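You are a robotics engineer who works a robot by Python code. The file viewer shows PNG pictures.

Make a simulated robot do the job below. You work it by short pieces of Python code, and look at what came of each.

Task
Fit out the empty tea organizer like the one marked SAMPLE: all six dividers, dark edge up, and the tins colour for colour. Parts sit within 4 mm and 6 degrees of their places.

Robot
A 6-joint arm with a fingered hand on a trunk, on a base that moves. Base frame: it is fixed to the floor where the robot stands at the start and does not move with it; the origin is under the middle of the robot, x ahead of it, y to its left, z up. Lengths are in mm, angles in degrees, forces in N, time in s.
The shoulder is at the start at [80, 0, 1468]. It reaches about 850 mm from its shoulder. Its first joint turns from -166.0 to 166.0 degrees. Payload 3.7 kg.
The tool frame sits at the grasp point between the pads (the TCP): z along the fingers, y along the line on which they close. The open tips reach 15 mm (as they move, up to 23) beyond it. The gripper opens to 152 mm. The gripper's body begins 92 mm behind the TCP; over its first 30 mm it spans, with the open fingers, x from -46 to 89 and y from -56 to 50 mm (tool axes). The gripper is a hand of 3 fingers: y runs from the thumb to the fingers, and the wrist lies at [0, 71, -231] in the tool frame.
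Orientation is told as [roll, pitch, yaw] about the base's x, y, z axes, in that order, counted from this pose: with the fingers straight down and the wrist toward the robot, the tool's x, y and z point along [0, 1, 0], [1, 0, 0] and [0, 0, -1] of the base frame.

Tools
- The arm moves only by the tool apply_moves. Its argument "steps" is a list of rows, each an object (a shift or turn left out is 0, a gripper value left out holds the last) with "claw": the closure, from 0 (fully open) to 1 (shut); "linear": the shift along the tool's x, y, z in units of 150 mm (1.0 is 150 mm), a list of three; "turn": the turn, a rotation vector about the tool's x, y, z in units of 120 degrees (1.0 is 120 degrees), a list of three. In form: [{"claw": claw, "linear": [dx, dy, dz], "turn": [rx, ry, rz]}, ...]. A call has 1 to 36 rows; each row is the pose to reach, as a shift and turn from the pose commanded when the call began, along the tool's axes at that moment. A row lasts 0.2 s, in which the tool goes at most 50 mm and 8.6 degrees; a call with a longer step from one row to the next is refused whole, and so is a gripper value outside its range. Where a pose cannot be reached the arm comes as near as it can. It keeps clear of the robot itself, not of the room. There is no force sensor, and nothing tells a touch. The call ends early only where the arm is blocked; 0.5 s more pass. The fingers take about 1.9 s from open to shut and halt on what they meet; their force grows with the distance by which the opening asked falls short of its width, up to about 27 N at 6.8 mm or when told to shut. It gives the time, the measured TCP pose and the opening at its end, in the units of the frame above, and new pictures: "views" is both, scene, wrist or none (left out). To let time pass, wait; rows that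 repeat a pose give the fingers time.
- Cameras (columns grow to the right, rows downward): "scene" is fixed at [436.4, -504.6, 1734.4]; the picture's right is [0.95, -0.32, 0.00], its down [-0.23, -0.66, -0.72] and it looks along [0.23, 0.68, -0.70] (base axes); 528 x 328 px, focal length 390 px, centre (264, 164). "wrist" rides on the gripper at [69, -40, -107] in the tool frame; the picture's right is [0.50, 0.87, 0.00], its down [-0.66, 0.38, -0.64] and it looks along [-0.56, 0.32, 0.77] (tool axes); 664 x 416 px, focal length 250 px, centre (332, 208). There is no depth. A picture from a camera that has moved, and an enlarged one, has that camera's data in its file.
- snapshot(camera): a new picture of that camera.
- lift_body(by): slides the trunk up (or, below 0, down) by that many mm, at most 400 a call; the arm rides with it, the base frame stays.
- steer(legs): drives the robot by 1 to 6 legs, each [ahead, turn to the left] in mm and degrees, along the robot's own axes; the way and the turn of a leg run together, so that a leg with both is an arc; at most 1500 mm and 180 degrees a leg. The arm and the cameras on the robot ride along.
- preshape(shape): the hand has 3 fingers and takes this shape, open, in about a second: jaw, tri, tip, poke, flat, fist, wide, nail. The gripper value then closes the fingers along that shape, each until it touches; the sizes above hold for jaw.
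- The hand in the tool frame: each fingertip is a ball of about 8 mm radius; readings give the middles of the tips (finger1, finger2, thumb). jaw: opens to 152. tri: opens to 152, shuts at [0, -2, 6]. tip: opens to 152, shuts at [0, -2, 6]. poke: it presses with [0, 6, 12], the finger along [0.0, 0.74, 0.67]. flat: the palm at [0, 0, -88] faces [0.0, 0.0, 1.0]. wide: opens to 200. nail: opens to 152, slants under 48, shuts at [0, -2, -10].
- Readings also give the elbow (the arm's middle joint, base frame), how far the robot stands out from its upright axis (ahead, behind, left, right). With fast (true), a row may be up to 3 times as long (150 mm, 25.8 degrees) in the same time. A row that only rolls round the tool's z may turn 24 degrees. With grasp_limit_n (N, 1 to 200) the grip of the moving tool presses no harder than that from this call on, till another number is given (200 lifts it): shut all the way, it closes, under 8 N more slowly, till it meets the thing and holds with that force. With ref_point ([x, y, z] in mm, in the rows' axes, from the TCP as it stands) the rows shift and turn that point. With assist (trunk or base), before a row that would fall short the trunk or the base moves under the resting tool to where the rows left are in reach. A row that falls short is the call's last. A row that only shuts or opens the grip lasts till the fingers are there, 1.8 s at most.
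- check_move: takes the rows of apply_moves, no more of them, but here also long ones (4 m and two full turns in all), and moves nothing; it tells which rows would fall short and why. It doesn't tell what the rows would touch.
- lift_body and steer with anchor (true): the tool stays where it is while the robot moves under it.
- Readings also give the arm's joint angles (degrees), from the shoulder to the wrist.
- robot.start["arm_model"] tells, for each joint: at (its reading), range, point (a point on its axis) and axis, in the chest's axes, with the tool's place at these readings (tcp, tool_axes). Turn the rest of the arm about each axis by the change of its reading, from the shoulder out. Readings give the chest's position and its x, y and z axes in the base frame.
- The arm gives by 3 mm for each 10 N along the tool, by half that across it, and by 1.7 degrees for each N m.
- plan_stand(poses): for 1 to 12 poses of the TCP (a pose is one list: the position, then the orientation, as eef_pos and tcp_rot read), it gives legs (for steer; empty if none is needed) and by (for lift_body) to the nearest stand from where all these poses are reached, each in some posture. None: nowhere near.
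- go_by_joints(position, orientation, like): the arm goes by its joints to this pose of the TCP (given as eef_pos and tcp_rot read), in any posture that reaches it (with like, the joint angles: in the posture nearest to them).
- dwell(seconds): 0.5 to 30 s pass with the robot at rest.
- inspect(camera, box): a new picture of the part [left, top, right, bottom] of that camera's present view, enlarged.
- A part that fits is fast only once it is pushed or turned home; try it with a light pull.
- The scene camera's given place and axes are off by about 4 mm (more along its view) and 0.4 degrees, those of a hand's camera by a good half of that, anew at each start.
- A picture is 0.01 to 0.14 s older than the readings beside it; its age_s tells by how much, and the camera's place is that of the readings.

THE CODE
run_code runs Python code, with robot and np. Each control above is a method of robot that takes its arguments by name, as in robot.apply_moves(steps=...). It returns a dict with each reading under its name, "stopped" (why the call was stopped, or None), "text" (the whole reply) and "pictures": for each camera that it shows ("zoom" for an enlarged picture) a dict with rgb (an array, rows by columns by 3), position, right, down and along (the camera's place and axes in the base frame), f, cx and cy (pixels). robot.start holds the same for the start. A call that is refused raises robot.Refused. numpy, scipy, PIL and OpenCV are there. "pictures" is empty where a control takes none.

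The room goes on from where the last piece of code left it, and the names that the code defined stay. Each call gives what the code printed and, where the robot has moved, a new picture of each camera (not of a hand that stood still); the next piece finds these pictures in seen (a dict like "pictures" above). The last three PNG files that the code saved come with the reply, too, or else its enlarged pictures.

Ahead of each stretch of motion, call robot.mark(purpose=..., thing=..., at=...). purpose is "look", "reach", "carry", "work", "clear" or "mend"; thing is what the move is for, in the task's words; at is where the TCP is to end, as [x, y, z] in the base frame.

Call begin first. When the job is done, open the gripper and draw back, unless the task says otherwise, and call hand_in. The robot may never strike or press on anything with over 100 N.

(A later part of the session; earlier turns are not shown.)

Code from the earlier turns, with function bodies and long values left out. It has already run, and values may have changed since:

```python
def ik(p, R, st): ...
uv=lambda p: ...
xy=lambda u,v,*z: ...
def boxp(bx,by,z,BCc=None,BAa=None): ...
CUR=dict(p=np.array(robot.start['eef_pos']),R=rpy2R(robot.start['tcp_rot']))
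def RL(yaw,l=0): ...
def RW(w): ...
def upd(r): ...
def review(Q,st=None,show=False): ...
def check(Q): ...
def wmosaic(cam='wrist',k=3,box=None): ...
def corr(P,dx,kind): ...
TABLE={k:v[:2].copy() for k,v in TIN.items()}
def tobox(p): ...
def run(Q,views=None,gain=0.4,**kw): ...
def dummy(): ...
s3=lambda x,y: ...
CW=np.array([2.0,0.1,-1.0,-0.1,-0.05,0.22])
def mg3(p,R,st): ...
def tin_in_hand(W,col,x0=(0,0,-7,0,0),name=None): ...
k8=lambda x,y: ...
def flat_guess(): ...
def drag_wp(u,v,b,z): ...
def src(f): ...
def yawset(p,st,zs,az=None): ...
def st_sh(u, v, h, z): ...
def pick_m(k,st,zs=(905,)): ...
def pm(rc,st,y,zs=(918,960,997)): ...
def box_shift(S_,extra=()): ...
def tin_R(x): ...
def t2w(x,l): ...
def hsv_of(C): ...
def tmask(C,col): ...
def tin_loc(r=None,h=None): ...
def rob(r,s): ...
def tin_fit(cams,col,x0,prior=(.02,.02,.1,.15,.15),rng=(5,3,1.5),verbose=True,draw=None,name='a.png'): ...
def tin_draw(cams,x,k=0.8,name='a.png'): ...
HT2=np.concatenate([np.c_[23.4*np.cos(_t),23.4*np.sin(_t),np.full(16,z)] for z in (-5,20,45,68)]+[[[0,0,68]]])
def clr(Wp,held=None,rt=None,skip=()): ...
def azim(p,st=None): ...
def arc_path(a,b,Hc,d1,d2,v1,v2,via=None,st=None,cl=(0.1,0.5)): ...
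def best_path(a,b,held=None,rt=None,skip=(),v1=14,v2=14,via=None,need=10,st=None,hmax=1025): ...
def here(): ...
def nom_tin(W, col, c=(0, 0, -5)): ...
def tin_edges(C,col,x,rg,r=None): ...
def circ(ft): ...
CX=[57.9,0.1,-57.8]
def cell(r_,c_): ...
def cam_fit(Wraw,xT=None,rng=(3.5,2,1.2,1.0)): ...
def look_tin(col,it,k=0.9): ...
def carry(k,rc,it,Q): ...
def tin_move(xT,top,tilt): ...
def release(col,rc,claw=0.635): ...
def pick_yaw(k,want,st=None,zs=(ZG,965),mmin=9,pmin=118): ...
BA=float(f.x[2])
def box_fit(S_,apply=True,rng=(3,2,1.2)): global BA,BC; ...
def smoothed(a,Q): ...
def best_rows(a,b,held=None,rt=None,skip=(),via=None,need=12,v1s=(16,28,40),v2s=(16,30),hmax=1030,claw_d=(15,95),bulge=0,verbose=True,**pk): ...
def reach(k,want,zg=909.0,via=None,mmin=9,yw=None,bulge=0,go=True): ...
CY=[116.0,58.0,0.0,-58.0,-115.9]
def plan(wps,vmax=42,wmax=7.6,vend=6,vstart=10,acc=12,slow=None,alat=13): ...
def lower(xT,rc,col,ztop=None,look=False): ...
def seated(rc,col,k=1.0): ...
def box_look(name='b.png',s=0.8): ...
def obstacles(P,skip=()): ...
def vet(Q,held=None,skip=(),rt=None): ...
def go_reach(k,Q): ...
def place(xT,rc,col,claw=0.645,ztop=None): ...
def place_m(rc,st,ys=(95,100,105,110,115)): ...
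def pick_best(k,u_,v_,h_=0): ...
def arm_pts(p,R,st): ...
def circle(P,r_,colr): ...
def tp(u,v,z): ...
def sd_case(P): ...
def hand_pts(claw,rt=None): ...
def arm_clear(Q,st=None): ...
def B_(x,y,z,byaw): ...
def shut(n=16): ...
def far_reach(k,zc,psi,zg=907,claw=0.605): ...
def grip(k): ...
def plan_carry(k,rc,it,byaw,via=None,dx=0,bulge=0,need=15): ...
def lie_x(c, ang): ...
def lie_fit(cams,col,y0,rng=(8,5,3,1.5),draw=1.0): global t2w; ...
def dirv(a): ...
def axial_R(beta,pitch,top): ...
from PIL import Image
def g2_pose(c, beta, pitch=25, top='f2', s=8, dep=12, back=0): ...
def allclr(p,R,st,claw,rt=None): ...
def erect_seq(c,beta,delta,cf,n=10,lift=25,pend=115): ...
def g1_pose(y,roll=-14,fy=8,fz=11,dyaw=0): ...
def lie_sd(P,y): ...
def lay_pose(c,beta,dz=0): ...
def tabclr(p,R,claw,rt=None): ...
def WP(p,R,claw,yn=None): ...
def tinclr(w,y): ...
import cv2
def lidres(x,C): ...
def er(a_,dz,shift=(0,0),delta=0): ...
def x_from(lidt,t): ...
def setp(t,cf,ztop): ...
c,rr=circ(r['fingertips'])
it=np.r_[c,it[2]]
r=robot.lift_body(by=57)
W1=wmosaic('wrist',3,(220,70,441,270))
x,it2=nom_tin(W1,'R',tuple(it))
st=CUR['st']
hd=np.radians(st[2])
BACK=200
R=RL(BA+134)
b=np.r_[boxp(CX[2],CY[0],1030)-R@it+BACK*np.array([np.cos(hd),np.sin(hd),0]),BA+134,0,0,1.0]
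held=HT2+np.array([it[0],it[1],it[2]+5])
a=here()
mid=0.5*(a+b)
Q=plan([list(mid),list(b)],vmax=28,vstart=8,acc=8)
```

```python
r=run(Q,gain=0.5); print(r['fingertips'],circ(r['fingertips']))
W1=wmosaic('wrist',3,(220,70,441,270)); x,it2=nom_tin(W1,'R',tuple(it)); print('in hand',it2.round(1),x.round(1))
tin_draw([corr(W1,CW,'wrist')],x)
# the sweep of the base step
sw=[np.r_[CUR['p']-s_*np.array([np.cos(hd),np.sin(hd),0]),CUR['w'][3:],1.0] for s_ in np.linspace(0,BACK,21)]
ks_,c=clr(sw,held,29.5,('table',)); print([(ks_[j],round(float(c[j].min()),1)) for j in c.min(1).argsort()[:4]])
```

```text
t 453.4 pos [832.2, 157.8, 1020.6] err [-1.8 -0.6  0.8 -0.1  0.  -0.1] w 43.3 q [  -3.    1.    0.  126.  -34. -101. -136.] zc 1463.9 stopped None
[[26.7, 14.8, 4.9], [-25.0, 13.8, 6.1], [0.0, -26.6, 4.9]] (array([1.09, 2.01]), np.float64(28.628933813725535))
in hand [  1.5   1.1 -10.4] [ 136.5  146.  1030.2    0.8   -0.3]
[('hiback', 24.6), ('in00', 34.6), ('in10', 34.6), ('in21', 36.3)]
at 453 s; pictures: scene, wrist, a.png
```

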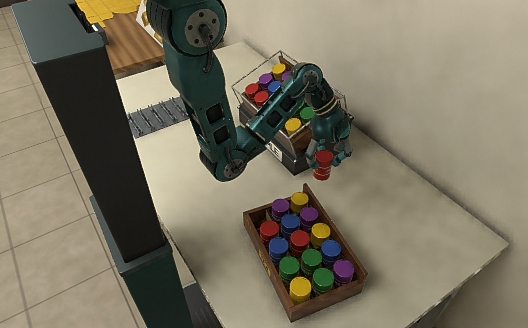

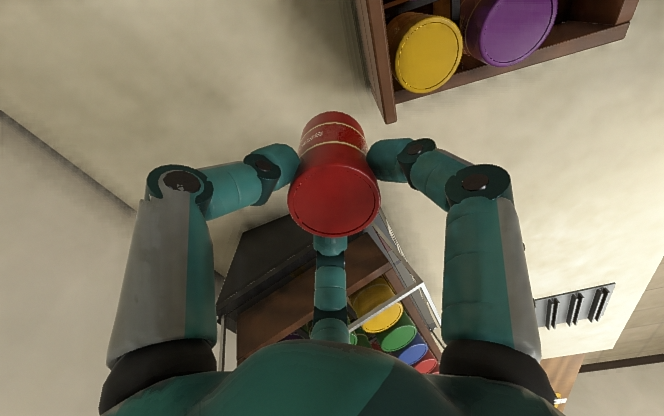

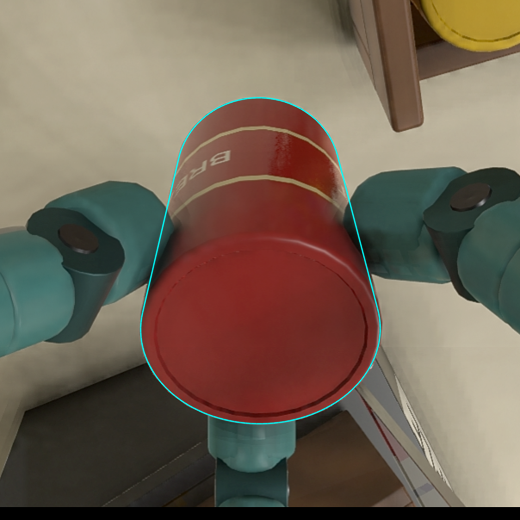

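```python
r=robot.steer(legs=[[-BACK,0]]); upd(r); print(r['clock'],r['eef_pos'],r['tcp_rot'],r['stopped'],r['fingertips'],CUR['st'],tobox(CUR['p']))
xT=look_tin('R',np.array([1.5,1.2,-10.4]))
```

```text
455.6 [638.0, 112.6, 1021.2] [0.0, -0.1, 138.0] None [[26.7, 14.8, 4.9], [-25.0, 13.8, 6.1], [0.0, -26.6, 4.9]] (245.4, 68.0, 12.7, 1463.5) [ -56.57  113.78 1021.2 ]
cam [ 1.34 -0.17 -0.45  0.08  0.11 -0.11] 74 77
tin R [ -59.8  112.6 1031.5    1.     0.1] bottom [-59.9 113.8 958.5] [(74, 84)] sd [0.1 0.3 0.2 0.3 0.2]
tin R [ -59.8  112.6 1031.4    0.7   -0.2] bottom [-59.6 113.6 958.4] [(72, 78), (71, 89)] sd [0.1 0.3 0.2 0.2 0.1]
at 456 s; pictures: scene, wrist, a.png
```

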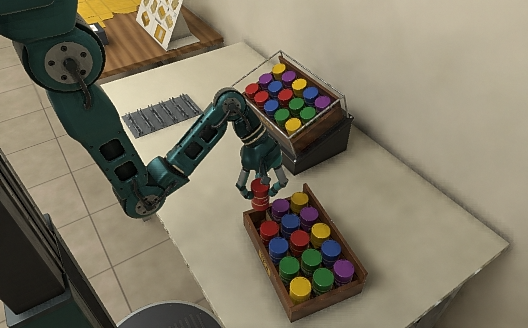

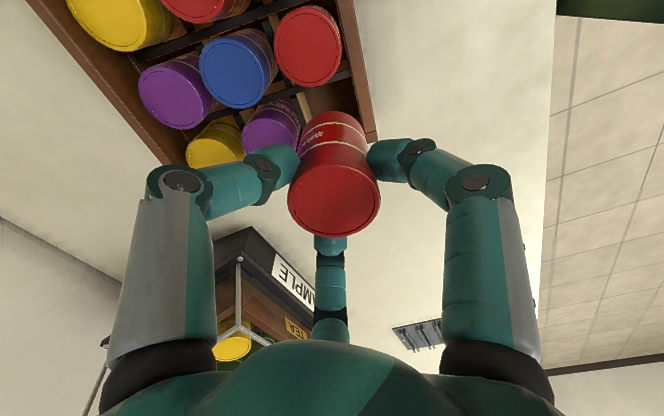

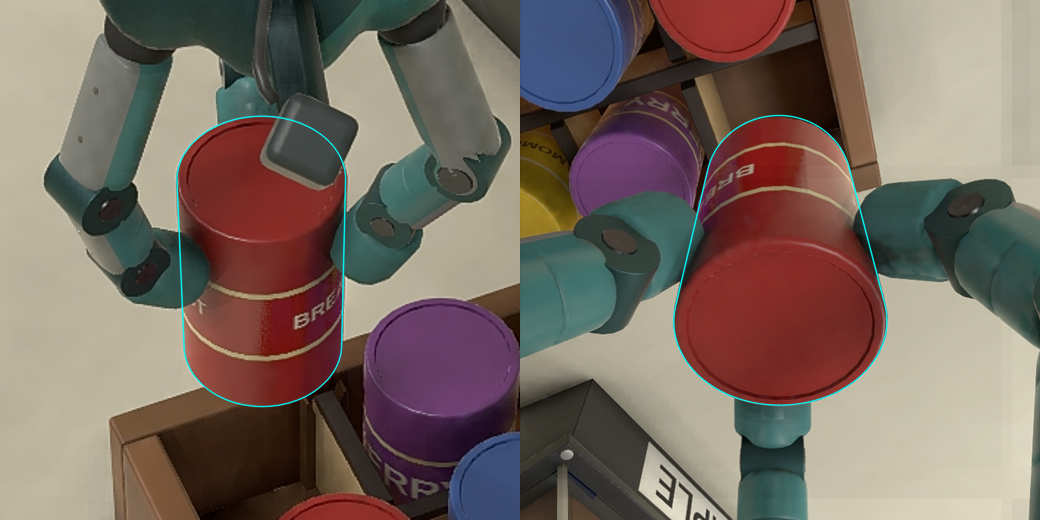

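```python
wps=[tin_move(xT,(CX[2],CY[0],z_),(0,0))+[1.0] for z_ in (1003,965,926.5)]
Q=plan(wps,vmax=18,vstart=8,vend=4,acc=6); review(Q); assert check(Q)
ks_,c=clr(Q,None,29.5,('table',)); print([(ks_[j],round(float(c[j].min()),1)) for j in c.min(1).argsort()[:4]])
print(np.round([tobox(q[:3]) for q in Q],1))
r=run(Q,gain=0.4); print(r['fingertips'])
xT2=look_tin('R',np.array([1.5,1.2,-10.4]),k=1.0)
```

```text
rows 8 min margin 15.9 at 0 min j2 -3.6
check: every row is in reach
[('left', 4.6), ('in10', 4.9), ('front', 5.2), ('in11', 8.1)]
[[ -55.7  115.3 1011.7]
 [ -54.7  116.9  997.4]
 [ -54.6  117.   981.1]
 [ -54.6  117.   964.7]
 [ -54.6  117.   948.4]
 [ -54.6  117.   933. ]
 [ -54.6  117.   922.2]
 [ -54.6  117.   916.3]]
t 457.6 pos [640.3, 114.9, 916.4] err [ 0.6 -1.1  0.1  0.  -0.1 -0.4] w 43.7 q [  -4.   -4.    0.  107.  -34.  -82. -123.] zc 1461.9 stopped None
[[25.9, 15.1, 4.5], [-25.0, 13.8, 6.1], [0.0, -26.6, 4.9]]
cam [ 1.7   0.38 -0.88 -0.11 -0.03 -0.31] 57 57
tin R [-55.6 116.6 924.4   0.8   1.3] bottom [-57.2 117.5 851.5] [(59, 63)] sd [0.1 0.4 0.3 0.6 0.2]
tin R [-55.5 116.5 924.5   0.4   1.2] bottom [-57.1 117.  851.6] [(21, 27), (53, 59)] sd [0.1 0.3 0.3 0.6 0.2]
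at 458 s; pictures: scene, wrist, a.png
```

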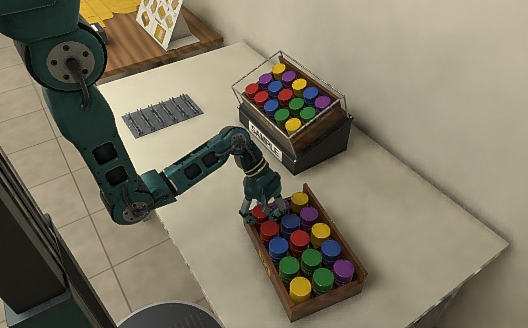

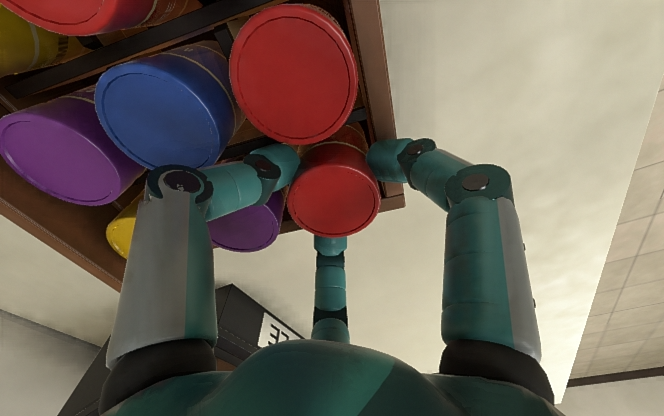

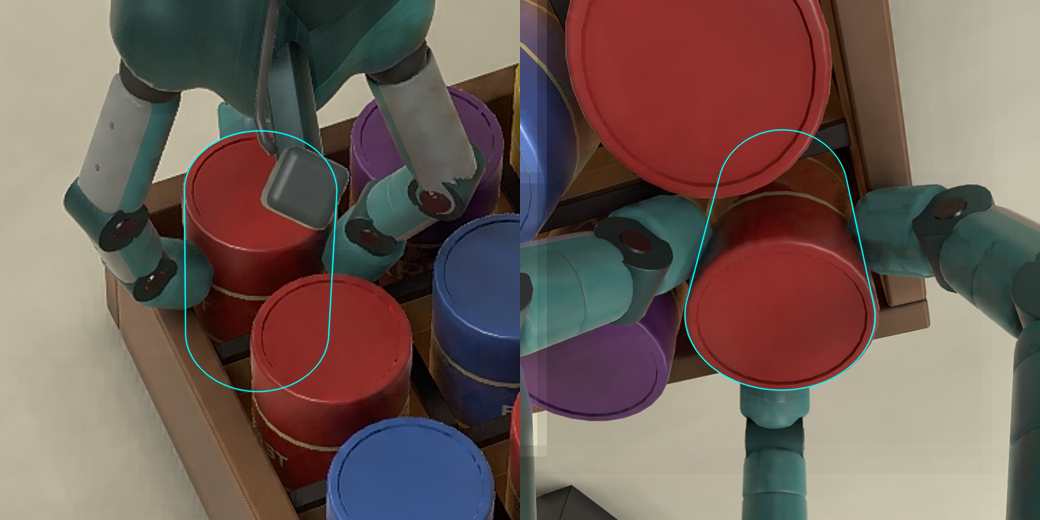

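```python
rr=release('R',(2,0),0.645); print(rr)
xs_=seated((2,0),'R')
```

```text
t 459.2 pos [639.6, 115.1, 918.6] err [-0.3 -0.4 -0.7  0.  -0.1 -0.2] w 54.0 q [  -4.   -4.    0.  108.  -34.  -82. -124.] zc 1461.9 stopped None
[[31.5, 18.3, 5.6], [-30.1, 17.5, 6.5], [-0.3, -34.8, 5.7]] r 35.4
35.35937392470565
cam [ 0.46 -1.61  0.07  0.02 -0.05 -0.25] 55 57
tin R [-56.8 115.5 922.4   0.2   0.5] bottom [-57.4 115.7 849.4] [(29, 37), (53, 66)] sd [0.1 0.3 0.3 0.3 0.2]
at 459 s; pictures: scene, wrist, a.png
```

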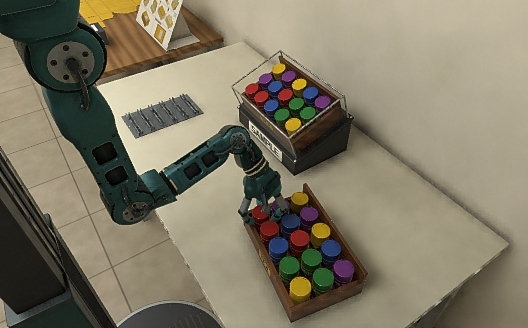

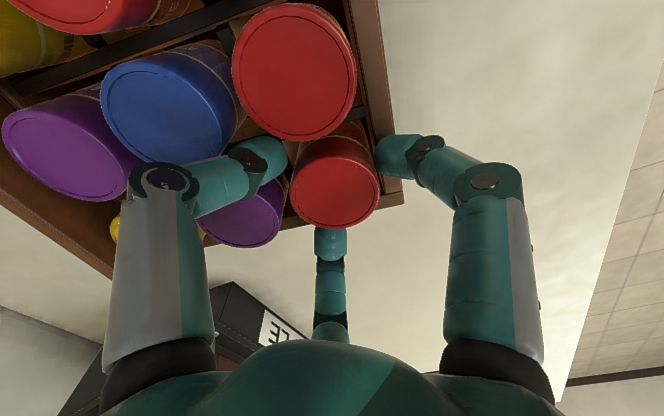

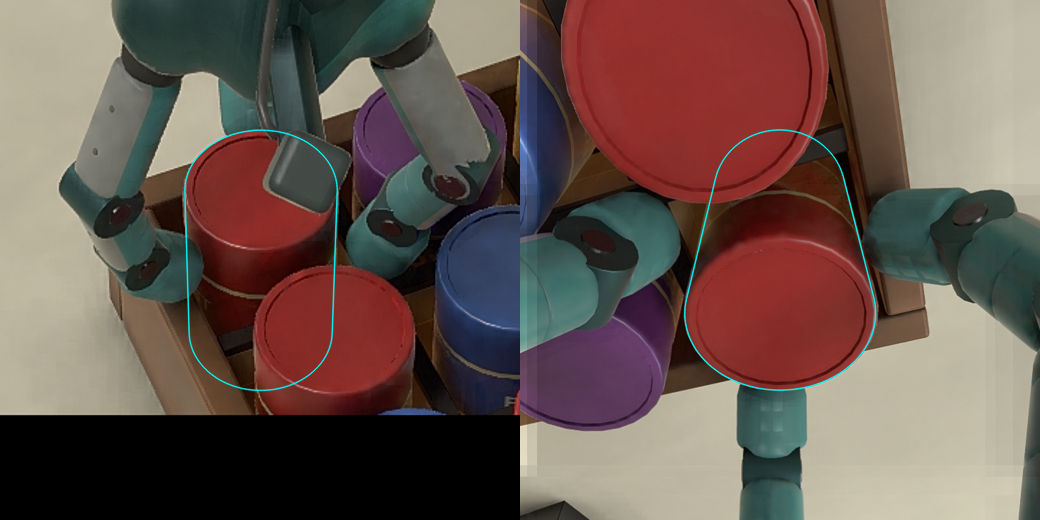

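```python
a=here()
b=np.r_[xy(635,70),1030,a[3]+14,0,0,0.0]
wps=[[*a[:2],a[2]+22,*a[3:6],0.645],[*a[:2],a[2]+45,*a[3:6],0.62],[*(0.65*a[:2]+0.35*b[:2]),1008,a[3]+5,0,0,0.36],list(b)]
Q=plan(wps,vmax=30,vstart=9,vend=8); vet(Q); print(np.c_[[uv(q[:3]) for q in Q],Q[:,3:]].round(2))
ks_,c=clr(smoothed(a,Q)); print(c.min(0).round(1)); dummy()
```

```text
rows 9 min margin 7.4 at 8 min j2 -3.3
mast 7.4 ends [('in20', -0.8), ('in10', 4.9), ('in11', 5.1), ('left', 7.7)] way [('in10', 50.3), ('in20', 50.9), ('in11', 55.5)]
check: every row is in reach
[[ 648.2   -51.73  932.13  138.      0.57    0.16    0.64]
 [ 648.2   -51.73  954.38  138.      0.57    0.16    0.64]
 [ 647.97  -49.6   973.3   138.25    0.53    0.14    0.59]
 [ 646.43  -35.42  990.67  139.92    0.27    0.07    0.5 ]
 [ 644.    -13.11 1005.93  142.54    0.01    0.      0.38]
 [ 641.33   11.41 1017.32  145.36    0.      0.      0.26]
 [ 638.54   37.07 1025.73  148.28    0.      0.      0.14]
 [ 636.23   58.27 1029.38  150.68    0.      0.      0.05]
 [ 634.96   70.   1030.    152.      0.      0.     -0.  ]]
[-0.8 -0.8 -0.8 -0.8 -0.7  1.4  7.  14.3 22.3 30.2 37.6 44.  50.3 56.4 62.3 67.8 72.9 77.5 82.  86.3 90.4 94.3 97.8 97.3 96.8 96.5 96.4 96.3 -0.8 -0.8 -0.6
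 10.5 26.4 41.2 53.9 65.6 75.6 84.4 93.1 97.3 96.5 96.3]
at 459 s; pictures: scene, wrist, a.png
```

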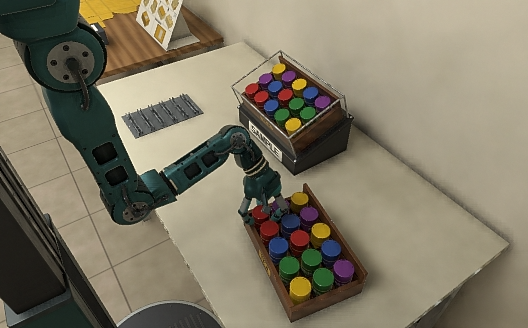

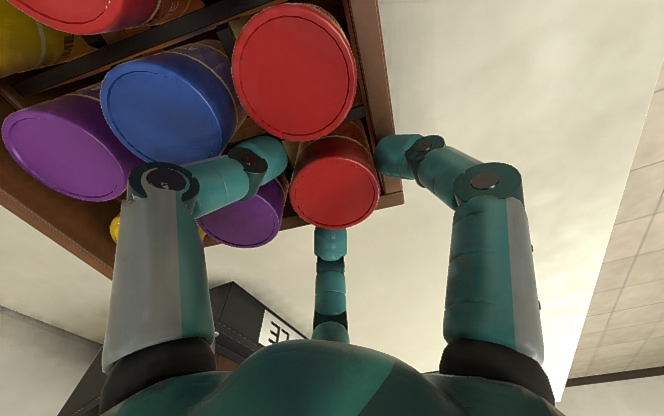

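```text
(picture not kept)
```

```python
cxy=boxp(-56.4,116.0,0)[:2]; print(tobox(a[:3]))
b=np.r_[xy(635,70),1020,a[3]+12,0,0,0.0]
wps=[[*cxy,a[2]+6,*a[3:6],0.645],[*cxy,a[2]+24,*a[3:6],0.645],[*cxy,a[2]+45,*a[3:6],0.62],[*(0.65*a[:2]+0.35*b[:2]),1003,a[3]+4,0,0,0.36],list(b)]
Q=plan(wps,vmax=30,vstart=5,vend=8); vet(Q)
robot.mark(purpose='clear',thing='red tin',at=[float(x) for x in b[:3]])
r=run(Q,gain=0); print(r['fingertips'])
out=box_look(); print(out)
```

```text
[-54.43 116.59 919.33]
rows 9 min margin 8.2 at 8 min j2 -3.8
mast 8.2 ends [('in20', -0.8), ('in10', 4.9), ('in11', 5.1), ('left', 7.7)] way [('in10', 48.2), ('in20', 48.4), ('in21', 52.3)]
check: every row is in reach
t 461.7 pos [595.0, 229.8, 1019.8] err [-1.  -0.1 -0.2 -0.1  0.   0.2] w 137.9 q [ -28.    2.    0.  125.  -40. -107. -128.] zc 1461.9 stopped None
[[71.3, 41.3, 6.3], [-71.2, 41.0, 5.8], [0.3, -81.6, 7.3]]
box [702.3   3. ] 4.0 change [-0.03  0.01  0.01] from start [10.9  4.4] -2.8 244 251
(0, 0) Y [0.7 1.6]; (0, 1) P [-0.2  2.3]; (0, 2) Y [2.3 0.8]; (0, 3) B [-0.8  2.5]; (0, 4) P [-1.   0.7]; (1, 0) P [ 0.3 -0.2]; (1, 1) B [2.1 0.6]; (1, 2) R [0.6 1.1]; (2, 2) B [0.6 2.4]; (2, 1) R [1.  0.6]; (1, 3) G [ 1.8 -1.6]; (2, 3) G [1.2 0. ]; (1, 4) G [ 1.7 -0.6]; (2, 4) Y [ 1.  -0.4]; (2, 0) R [ 1.  -0.9]; 
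None
at 462 s; pictures: scene, wrist, b.png
```

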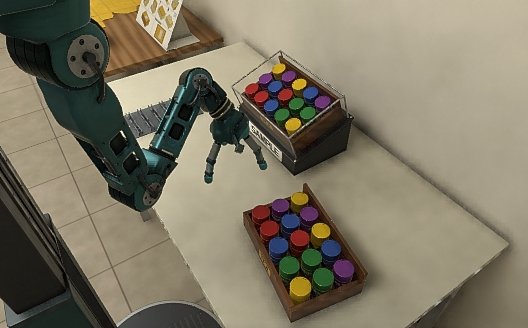

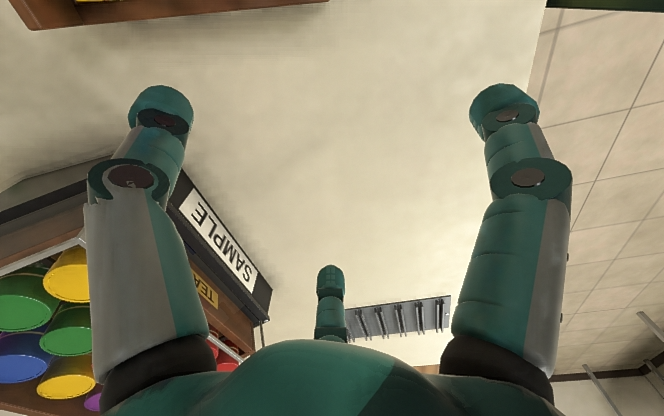

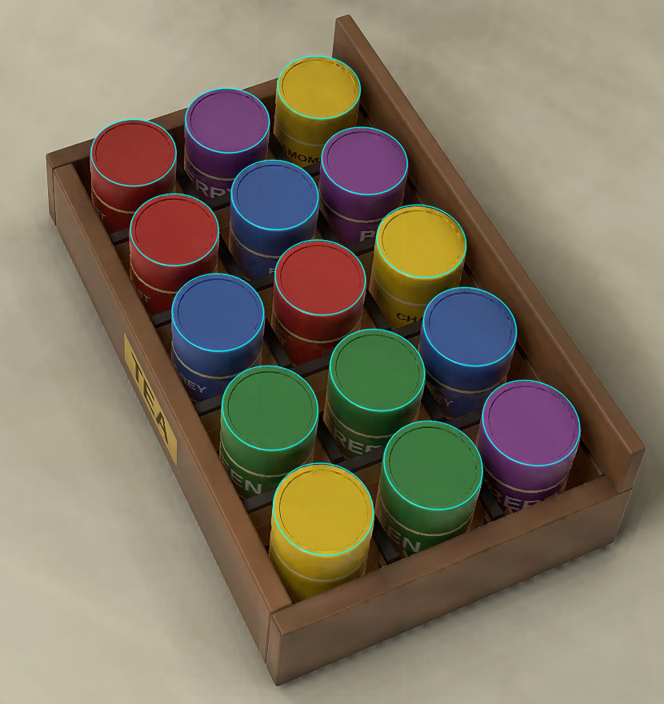

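```python
A_=robot.inspect(camera='scene',box=[225,42,360,180])['pictures']['zoom']['rgb']
B_=robot.inspect(camera='scene',box=[235,180,375,325])['pictures']['zoom']['rgb']
A_=cv2.resize(A_,(int(A_.shape[1]*700/A_.shape[0]),700),interpolation=cv2.INTER_CUBIC); B_=cv2.resize(B_,(int(B_.shape[1]*700/B_.shape[0]),700),interpolation=cv2.INTER_CUBIC)
Image.fromarray(np.hstack([A_,B_])).save('a.png')
```

```text
at 462 s; pictures: none, as the robot has not moved
```

View a.png

```text
The path a.png is not an absolute path, it should start with `/`. Maybe you meant /a.png?
```

```python
import os
print(os.getcwd(), A_.shape, B_.shape)
Image.fromarray(np.hstack([A_,B_])).resize((1200,int(700*1200/(A_.shape[1]+B_.shape[1])))).save('cmp.png')
```

```text
/workdir/runs/start0 (700, 1126, 3) (700, 1126, 3)
at 462 s; pictures: cmp.png
```

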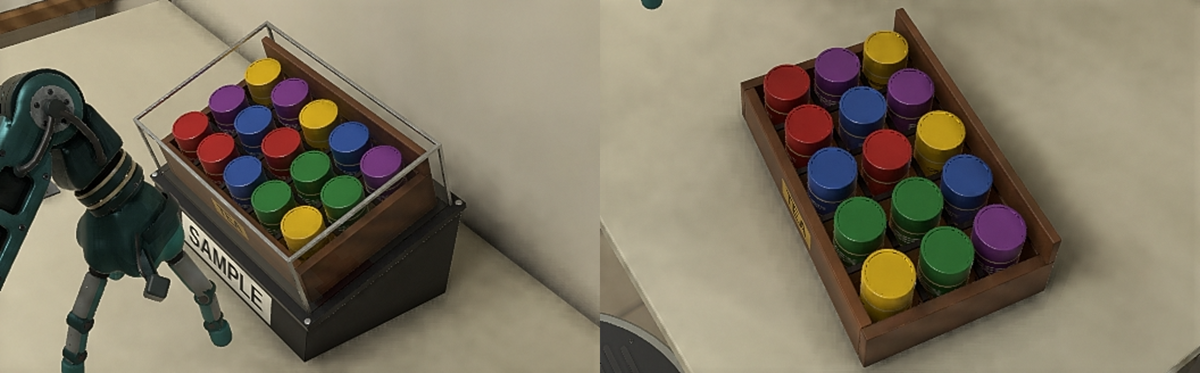

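Request:
hand_in()

```text
Handed in.
```

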